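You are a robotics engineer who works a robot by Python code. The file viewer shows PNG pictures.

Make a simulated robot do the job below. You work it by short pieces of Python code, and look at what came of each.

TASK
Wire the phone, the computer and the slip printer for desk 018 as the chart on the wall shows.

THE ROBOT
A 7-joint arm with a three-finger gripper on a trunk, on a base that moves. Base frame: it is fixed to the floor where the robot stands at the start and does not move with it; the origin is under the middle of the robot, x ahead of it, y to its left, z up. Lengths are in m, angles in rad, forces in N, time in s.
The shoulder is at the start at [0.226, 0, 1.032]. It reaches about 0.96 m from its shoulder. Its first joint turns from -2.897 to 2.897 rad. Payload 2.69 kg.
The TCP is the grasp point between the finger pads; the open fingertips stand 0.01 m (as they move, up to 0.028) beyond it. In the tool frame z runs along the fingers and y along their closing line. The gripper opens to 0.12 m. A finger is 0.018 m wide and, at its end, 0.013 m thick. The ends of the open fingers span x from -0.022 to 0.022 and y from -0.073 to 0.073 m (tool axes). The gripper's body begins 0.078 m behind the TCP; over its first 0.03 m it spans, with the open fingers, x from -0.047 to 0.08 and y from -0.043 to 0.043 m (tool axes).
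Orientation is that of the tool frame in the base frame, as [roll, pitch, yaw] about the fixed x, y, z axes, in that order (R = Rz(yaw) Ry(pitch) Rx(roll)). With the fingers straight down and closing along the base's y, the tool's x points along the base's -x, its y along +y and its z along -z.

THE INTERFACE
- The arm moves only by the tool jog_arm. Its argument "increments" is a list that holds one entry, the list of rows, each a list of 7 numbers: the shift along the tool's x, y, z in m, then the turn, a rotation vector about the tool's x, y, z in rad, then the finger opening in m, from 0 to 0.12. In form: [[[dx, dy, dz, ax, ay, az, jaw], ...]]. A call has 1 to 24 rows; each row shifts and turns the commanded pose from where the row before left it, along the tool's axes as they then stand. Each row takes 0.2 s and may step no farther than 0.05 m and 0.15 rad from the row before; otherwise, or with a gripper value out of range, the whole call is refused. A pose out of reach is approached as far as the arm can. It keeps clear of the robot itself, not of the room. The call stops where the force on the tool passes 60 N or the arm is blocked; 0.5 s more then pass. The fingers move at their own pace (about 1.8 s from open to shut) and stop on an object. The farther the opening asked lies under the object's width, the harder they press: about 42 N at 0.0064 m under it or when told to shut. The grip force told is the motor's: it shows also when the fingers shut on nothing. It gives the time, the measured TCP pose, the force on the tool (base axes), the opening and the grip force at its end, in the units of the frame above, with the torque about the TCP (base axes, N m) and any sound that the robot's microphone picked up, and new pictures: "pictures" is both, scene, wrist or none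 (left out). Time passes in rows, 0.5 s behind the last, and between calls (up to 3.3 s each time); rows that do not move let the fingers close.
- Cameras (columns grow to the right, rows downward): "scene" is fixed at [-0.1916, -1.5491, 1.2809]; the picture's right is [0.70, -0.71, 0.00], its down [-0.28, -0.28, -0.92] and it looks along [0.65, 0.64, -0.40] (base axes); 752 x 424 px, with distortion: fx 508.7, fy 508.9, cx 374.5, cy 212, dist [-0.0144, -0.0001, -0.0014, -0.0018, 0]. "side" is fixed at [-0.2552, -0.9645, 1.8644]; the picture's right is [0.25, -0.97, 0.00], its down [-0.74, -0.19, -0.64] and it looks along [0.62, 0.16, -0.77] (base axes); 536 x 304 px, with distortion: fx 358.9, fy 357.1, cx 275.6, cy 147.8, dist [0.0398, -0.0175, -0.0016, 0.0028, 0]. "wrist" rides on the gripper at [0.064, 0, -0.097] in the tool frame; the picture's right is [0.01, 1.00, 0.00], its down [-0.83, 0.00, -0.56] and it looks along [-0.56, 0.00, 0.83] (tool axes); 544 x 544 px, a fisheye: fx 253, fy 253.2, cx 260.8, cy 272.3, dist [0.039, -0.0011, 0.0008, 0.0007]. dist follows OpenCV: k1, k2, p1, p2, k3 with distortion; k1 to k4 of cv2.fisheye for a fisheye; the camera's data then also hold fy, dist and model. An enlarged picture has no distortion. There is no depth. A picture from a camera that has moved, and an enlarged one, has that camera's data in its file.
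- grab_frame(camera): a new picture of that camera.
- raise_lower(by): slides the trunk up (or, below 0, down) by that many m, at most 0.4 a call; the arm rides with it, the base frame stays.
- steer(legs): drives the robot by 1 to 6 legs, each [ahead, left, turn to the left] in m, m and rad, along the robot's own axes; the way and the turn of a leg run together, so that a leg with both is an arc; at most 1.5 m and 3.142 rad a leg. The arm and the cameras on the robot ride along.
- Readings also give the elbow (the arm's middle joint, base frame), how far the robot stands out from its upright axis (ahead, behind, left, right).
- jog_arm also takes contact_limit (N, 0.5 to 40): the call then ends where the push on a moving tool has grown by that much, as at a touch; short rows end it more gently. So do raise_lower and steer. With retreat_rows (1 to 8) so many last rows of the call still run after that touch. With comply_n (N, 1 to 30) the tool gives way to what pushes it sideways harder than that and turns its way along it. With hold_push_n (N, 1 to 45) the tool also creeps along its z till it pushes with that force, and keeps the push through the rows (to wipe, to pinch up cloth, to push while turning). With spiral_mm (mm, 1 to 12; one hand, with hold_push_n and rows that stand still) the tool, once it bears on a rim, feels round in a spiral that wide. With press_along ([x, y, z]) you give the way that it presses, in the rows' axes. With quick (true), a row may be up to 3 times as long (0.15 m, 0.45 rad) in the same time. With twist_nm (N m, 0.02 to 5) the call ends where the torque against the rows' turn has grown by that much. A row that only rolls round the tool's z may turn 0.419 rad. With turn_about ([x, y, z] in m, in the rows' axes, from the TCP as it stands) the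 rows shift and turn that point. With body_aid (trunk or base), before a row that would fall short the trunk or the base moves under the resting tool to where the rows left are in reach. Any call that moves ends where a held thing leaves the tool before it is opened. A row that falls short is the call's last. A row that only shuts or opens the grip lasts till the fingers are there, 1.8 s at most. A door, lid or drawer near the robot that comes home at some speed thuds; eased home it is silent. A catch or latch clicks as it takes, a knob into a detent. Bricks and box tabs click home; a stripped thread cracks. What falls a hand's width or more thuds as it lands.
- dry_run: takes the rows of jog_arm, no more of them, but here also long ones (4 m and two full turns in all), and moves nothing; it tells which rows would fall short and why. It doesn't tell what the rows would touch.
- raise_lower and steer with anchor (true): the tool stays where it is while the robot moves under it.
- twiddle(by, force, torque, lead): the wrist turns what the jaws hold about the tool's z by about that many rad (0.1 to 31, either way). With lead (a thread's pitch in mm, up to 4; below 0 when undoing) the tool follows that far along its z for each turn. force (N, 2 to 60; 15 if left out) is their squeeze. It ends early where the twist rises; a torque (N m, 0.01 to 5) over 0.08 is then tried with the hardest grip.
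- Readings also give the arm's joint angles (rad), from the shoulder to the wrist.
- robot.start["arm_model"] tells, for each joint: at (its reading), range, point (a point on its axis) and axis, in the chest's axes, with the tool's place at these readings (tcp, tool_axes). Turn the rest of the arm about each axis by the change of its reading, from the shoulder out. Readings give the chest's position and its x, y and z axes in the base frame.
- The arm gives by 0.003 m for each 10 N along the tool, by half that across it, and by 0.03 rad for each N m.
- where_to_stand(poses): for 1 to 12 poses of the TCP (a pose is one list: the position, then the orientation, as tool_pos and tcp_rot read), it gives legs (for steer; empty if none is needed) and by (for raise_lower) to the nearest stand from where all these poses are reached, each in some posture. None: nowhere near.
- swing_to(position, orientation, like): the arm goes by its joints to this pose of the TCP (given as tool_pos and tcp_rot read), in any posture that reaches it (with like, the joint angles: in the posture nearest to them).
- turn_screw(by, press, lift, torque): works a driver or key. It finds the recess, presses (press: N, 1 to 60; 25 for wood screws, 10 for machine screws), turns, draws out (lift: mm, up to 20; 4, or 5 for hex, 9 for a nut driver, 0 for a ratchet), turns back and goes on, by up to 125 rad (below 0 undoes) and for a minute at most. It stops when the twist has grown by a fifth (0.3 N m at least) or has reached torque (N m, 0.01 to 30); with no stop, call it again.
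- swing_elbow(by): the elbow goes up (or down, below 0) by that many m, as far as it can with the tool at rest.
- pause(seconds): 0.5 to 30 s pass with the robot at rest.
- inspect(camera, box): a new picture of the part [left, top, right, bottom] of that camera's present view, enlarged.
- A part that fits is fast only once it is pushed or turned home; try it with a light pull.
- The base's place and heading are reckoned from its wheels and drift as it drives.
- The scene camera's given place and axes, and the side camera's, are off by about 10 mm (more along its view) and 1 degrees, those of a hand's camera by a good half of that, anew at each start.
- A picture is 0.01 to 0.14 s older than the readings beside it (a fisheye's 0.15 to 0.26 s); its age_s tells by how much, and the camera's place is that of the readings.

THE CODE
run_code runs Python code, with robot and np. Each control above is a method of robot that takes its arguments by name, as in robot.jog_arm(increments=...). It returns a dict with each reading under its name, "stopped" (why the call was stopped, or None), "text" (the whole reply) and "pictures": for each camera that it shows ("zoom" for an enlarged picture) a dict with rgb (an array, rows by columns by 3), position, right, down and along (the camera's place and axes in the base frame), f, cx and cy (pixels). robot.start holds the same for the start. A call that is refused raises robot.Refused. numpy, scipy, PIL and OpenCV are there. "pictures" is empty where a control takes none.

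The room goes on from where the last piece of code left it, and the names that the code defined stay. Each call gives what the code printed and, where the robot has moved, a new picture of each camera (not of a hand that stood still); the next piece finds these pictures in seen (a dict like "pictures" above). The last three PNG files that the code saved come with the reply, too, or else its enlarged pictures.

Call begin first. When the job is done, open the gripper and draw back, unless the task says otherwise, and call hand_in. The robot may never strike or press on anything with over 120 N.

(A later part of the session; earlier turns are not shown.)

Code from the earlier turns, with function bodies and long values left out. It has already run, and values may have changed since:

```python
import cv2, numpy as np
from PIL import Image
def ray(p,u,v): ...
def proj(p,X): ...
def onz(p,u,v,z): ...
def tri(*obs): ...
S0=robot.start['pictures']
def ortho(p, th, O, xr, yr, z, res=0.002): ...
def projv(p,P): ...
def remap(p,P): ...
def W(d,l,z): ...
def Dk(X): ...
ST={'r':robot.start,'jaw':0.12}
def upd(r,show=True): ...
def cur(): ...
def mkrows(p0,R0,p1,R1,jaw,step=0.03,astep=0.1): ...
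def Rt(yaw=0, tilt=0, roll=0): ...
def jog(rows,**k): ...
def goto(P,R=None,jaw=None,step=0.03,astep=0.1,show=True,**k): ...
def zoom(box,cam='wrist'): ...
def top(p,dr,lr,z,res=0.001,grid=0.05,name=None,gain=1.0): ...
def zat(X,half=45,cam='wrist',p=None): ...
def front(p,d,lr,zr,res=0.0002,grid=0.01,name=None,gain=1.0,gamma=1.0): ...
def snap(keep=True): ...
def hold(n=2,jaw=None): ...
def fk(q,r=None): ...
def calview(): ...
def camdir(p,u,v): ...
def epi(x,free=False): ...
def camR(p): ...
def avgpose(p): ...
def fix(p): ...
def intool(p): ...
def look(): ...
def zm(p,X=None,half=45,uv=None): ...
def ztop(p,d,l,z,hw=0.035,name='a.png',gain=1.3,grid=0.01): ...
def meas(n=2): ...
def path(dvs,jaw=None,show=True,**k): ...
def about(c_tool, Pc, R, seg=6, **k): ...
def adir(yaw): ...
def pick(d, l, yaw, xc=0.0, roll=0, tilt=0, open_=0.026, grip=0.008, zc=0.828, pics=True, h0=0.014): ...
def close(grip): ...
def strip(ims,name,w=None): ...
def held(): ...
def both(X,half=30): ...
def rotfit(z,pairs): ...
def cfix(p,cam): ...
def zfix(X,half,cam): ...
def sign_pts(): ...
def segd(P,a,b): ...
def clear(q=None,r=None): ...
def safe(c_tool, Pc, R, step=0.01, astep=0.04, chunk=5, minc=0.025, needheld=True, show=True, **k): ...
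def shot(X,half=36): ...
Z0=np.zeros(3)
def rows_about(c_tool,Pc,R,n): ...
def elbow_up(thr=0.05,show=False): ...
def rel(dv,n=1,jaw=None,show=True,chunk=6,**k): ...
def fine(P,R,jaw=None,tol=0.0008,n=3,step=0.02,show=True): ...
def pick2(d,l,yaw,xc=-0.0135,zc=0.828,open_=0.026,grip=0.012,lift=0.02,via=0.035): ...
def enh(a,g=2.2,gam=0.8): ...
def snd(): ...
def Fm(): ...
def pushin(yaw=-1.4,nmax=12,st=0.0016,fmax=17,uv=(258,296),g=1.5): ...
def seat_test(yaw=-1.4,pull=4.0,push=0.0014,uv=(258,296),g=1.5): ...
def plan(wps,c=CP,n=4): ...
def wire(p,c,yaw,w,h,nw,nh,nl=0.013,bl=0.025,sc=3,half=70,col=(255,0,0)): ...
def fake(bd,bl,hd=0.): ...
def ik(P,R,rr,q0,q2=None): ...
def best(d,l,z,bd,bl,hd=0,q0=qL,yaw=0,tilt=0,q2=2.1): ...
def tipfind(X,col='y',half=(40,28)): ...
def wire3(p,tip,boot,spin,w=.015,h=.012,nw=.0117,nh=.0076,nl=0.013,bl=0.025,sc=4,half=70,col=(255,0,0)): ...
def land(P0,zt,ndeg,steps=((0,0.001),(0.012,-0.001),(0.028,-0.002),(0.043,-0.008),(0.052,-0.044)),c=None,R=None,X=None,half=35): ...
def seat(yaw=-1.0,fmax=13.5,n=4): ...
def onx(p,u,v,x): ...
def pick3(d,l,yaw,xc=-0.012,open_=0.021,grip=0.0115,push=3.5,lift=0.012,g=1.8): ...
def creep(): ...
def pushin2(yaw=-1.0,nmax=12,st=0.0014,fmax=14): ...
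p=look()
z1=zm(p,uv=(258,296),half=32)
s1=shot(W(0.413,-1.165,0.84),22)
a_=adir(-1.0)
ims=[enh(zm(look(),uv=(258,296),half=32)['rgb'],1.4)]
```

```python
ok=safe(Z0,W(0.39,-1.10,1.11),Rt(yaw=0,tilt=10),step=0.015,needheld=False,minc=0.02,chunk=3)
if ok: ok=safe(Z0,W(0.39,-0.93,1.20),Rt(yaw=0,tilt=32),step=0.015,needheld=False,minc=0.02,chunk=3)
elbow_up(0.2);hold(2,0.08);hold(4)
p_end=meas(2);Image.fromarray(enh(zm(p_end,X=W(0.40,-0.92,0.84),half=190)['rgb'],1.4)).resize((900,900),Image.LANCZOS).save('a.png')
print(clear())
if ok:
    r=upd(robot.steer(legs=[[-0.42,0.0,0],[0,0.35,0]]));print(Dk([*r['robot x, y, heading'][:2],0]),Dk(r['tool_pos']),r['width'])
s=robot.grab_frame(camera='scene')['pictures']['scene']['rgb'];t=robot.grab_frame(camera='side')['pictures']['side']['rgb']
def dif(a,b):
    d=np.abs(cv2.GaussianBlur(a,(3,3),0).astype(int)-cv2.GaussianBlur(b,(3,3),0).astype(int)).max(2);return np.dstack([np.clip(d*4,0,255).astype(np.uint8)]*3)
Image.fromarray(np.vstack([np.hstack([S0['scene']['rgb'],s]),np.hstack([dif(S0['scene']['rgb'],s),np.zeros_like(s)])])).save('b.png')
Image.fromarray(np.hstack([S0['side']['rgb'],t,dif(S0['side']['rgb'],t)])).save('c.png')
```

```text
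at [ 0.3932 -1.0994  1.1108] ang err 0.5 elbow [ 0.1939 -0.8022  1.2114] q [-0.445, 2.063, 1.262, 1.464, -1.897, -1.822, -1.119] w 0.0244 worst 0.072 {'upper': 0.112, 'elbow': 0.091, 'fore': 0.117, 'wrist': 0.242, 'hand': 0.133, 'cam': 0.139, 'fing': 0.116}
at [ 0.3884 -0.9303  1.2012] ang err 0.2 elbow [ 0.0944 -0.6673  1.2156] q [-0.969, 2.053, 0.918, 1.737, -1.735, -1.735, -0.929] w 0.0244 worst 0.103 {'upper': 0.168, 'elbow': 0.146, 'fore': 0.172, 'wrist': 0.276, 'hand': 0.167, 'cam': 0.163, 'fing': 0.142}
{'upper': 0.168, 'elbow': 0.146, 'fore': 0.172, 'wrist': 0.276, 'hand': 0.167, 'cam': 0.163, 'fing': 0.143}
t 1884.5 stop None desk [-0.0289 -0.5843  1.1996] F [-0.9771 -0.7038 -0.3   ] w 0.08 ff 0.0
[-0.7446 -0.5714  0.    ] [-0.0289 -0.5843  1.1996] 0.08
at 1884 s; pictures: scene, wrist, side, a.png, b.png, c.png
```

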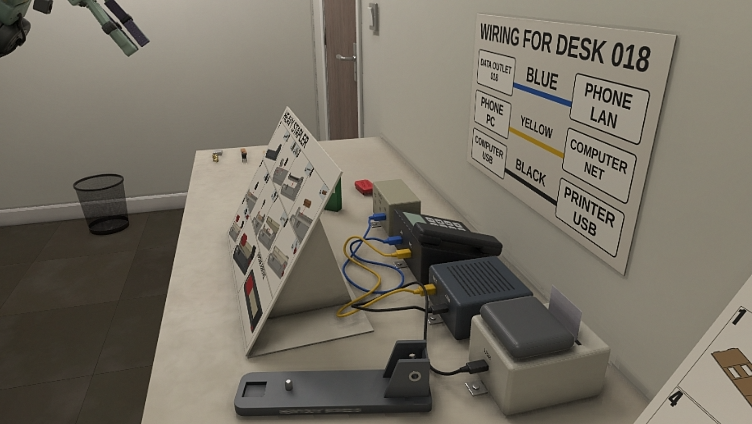

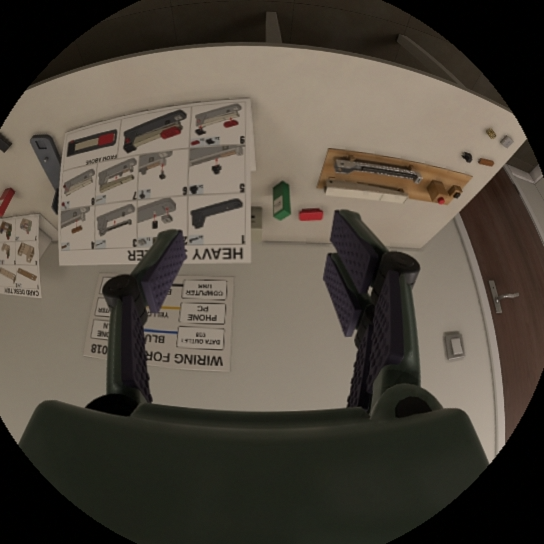

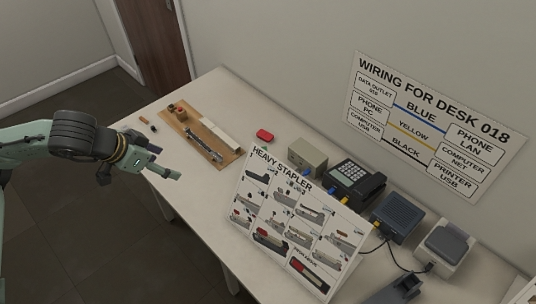

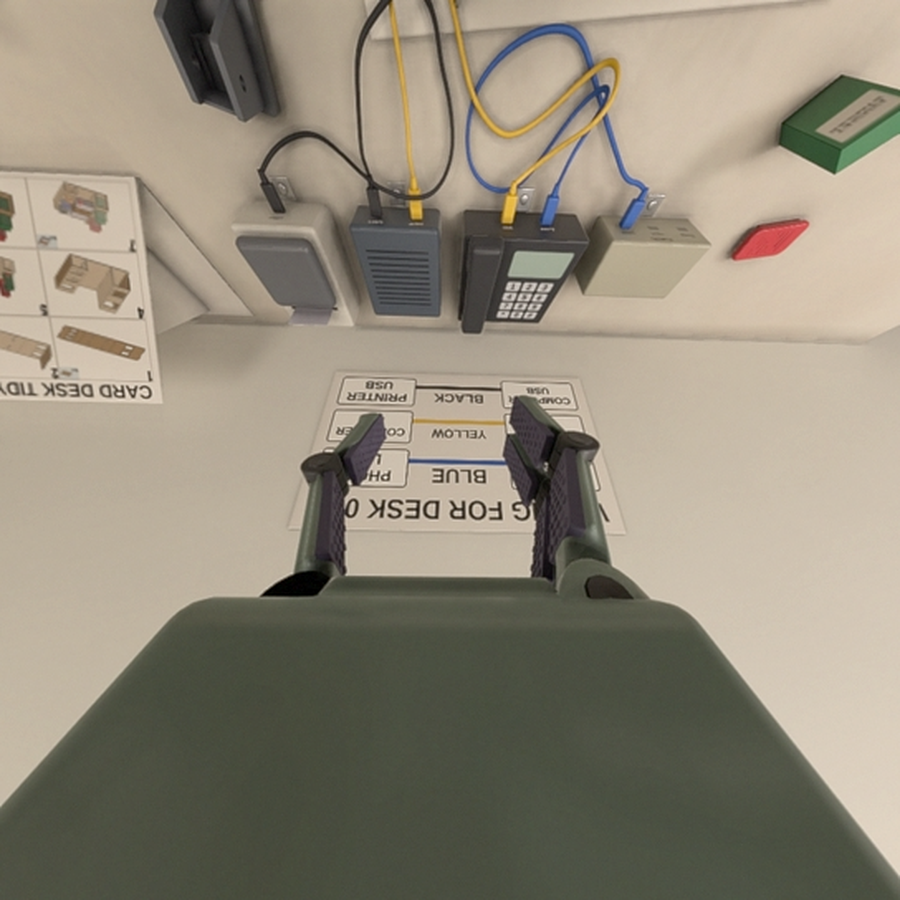

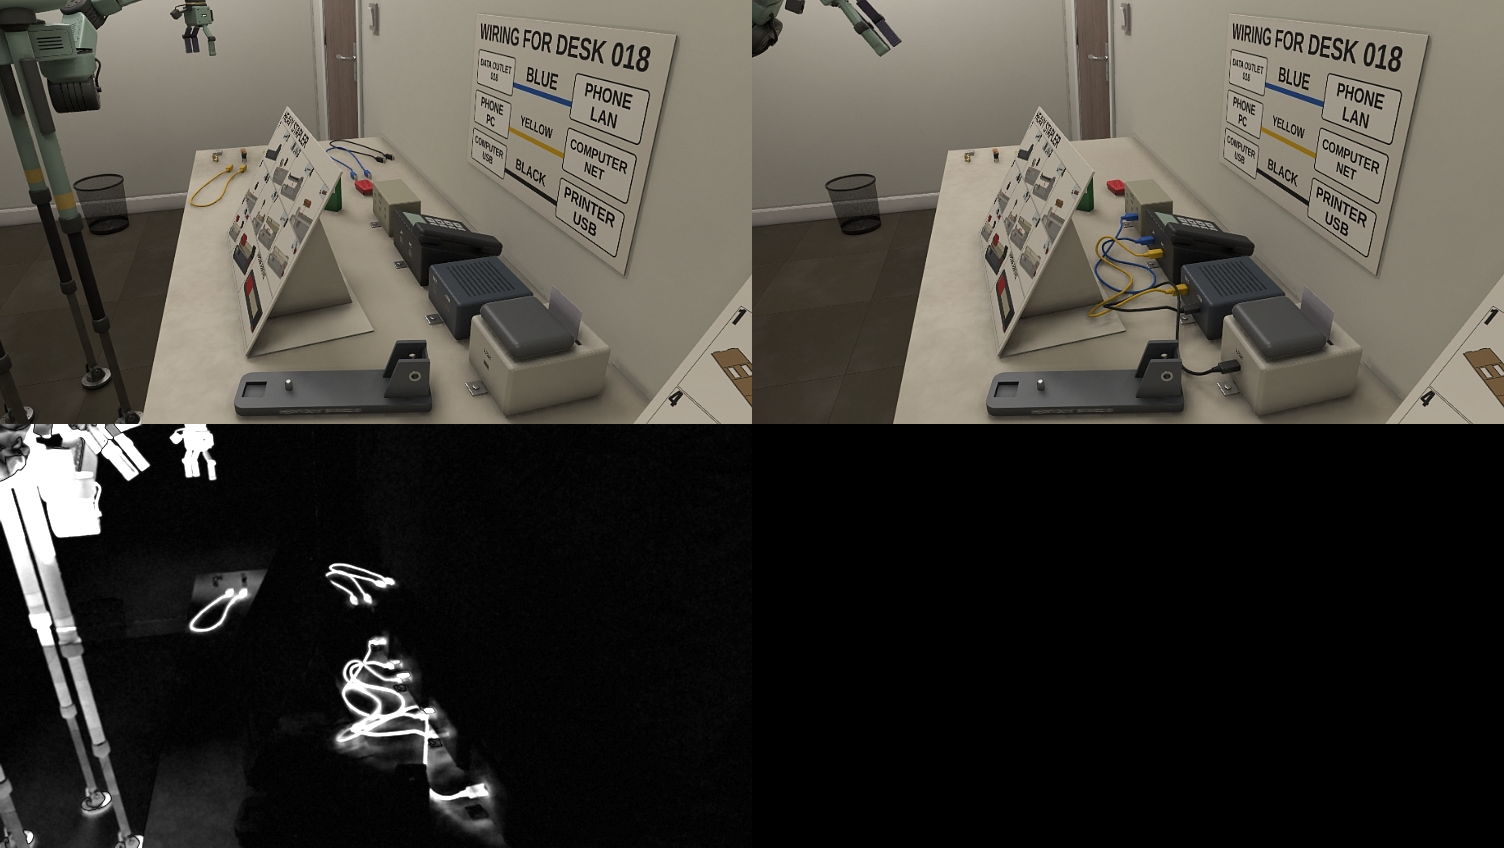

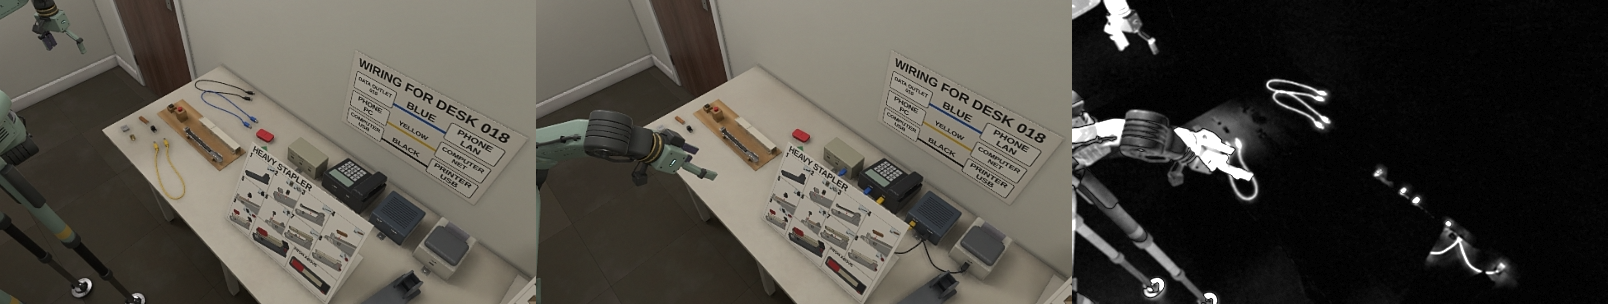

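```python
upd(robot.pause(seconds=5));print(snd())
ims=[enh(shot(W(0.41,l,0.845),h),g) for l,h,g in [(-0.688,18,1.5),(-0.803,18,2),(-0.857,18,2),(-0.981,20,1.8),(-1.034,20,1.8),(-1.165,24,1.4)]]
strip(ims[:3],'a.png',480);strip(ims[3:],'b.png',480)
Image.fromarray(robot.inspect(camera='scene',box=[440,0,700,290])['pictures']['zoom']['rgb']).save('c.png')
```

```text
t 1889.5 stop None desk [-0.0289 -0.5834  1.2005] F [-0.8741 -0.8752  0.1   ] w 0.08 ff 0.2
[]
at 1890 s; pictures: scene, wrist, side, a.png, b.png, c.png
```

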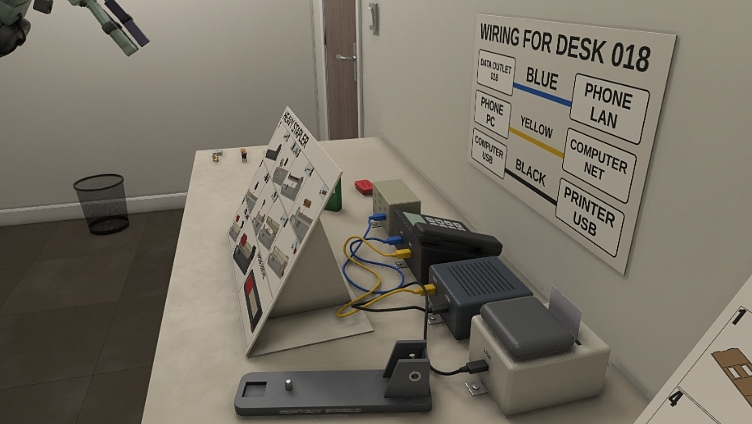

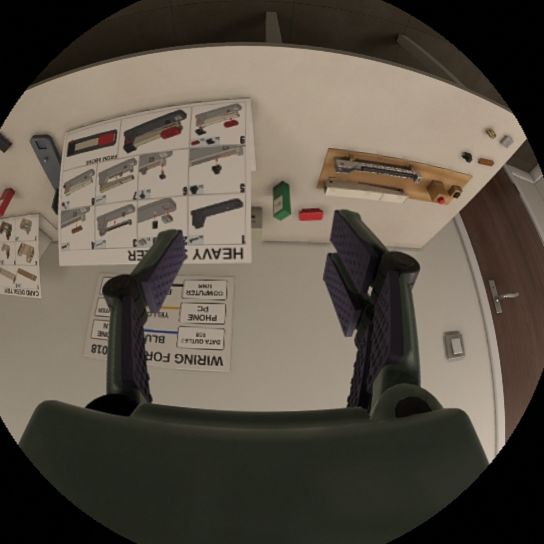

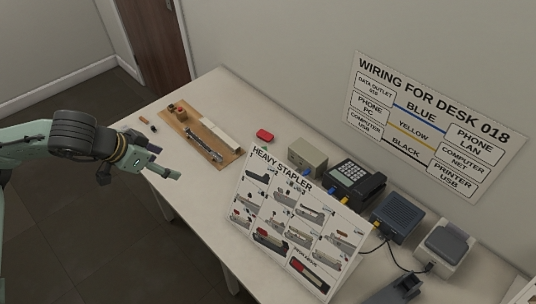

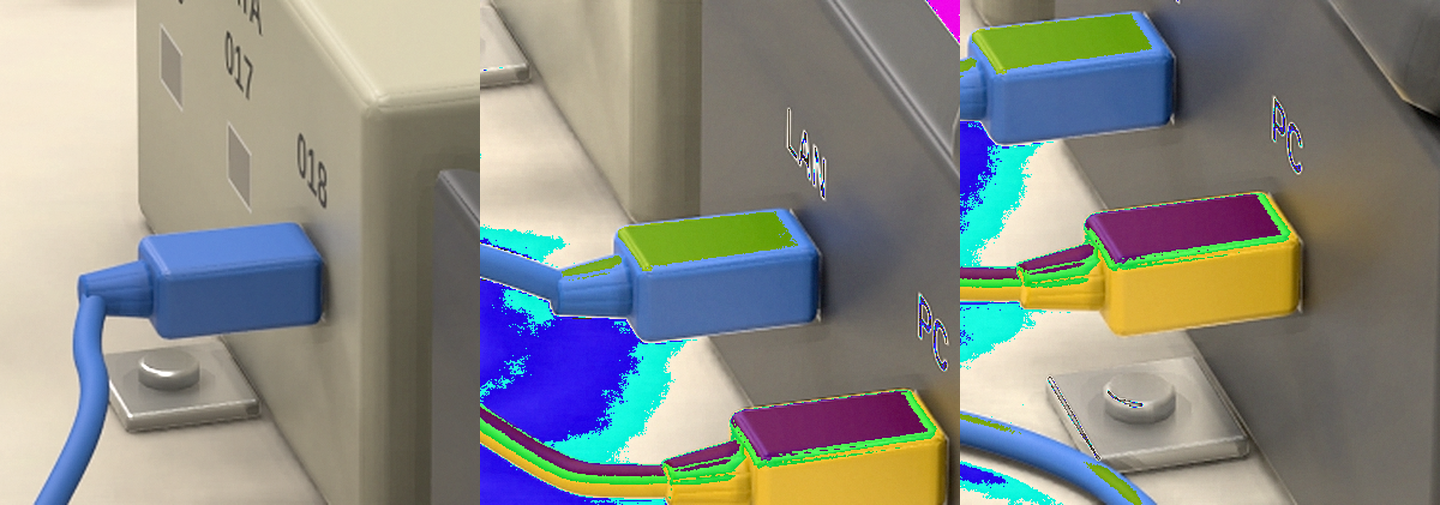

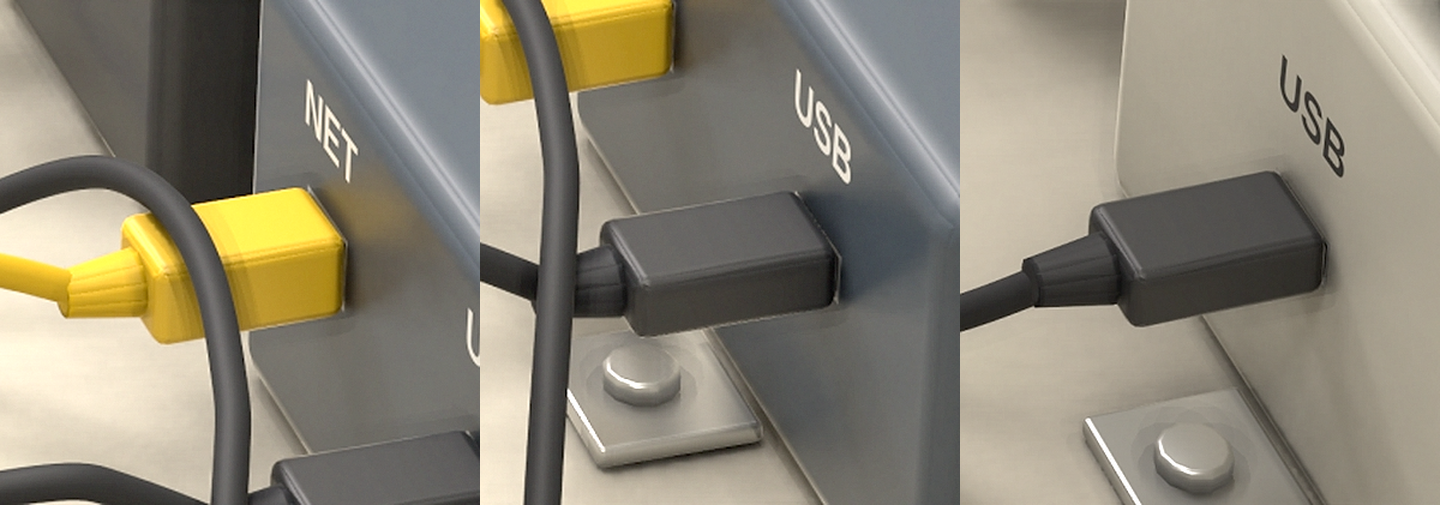

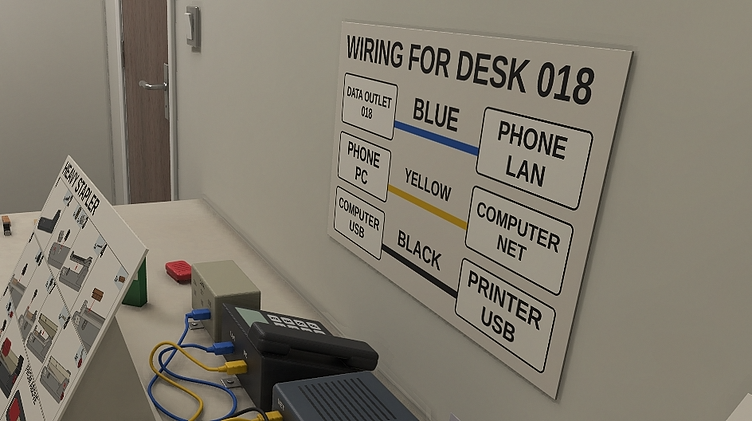

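Request:
hand_in()

```text
Handed in.
```

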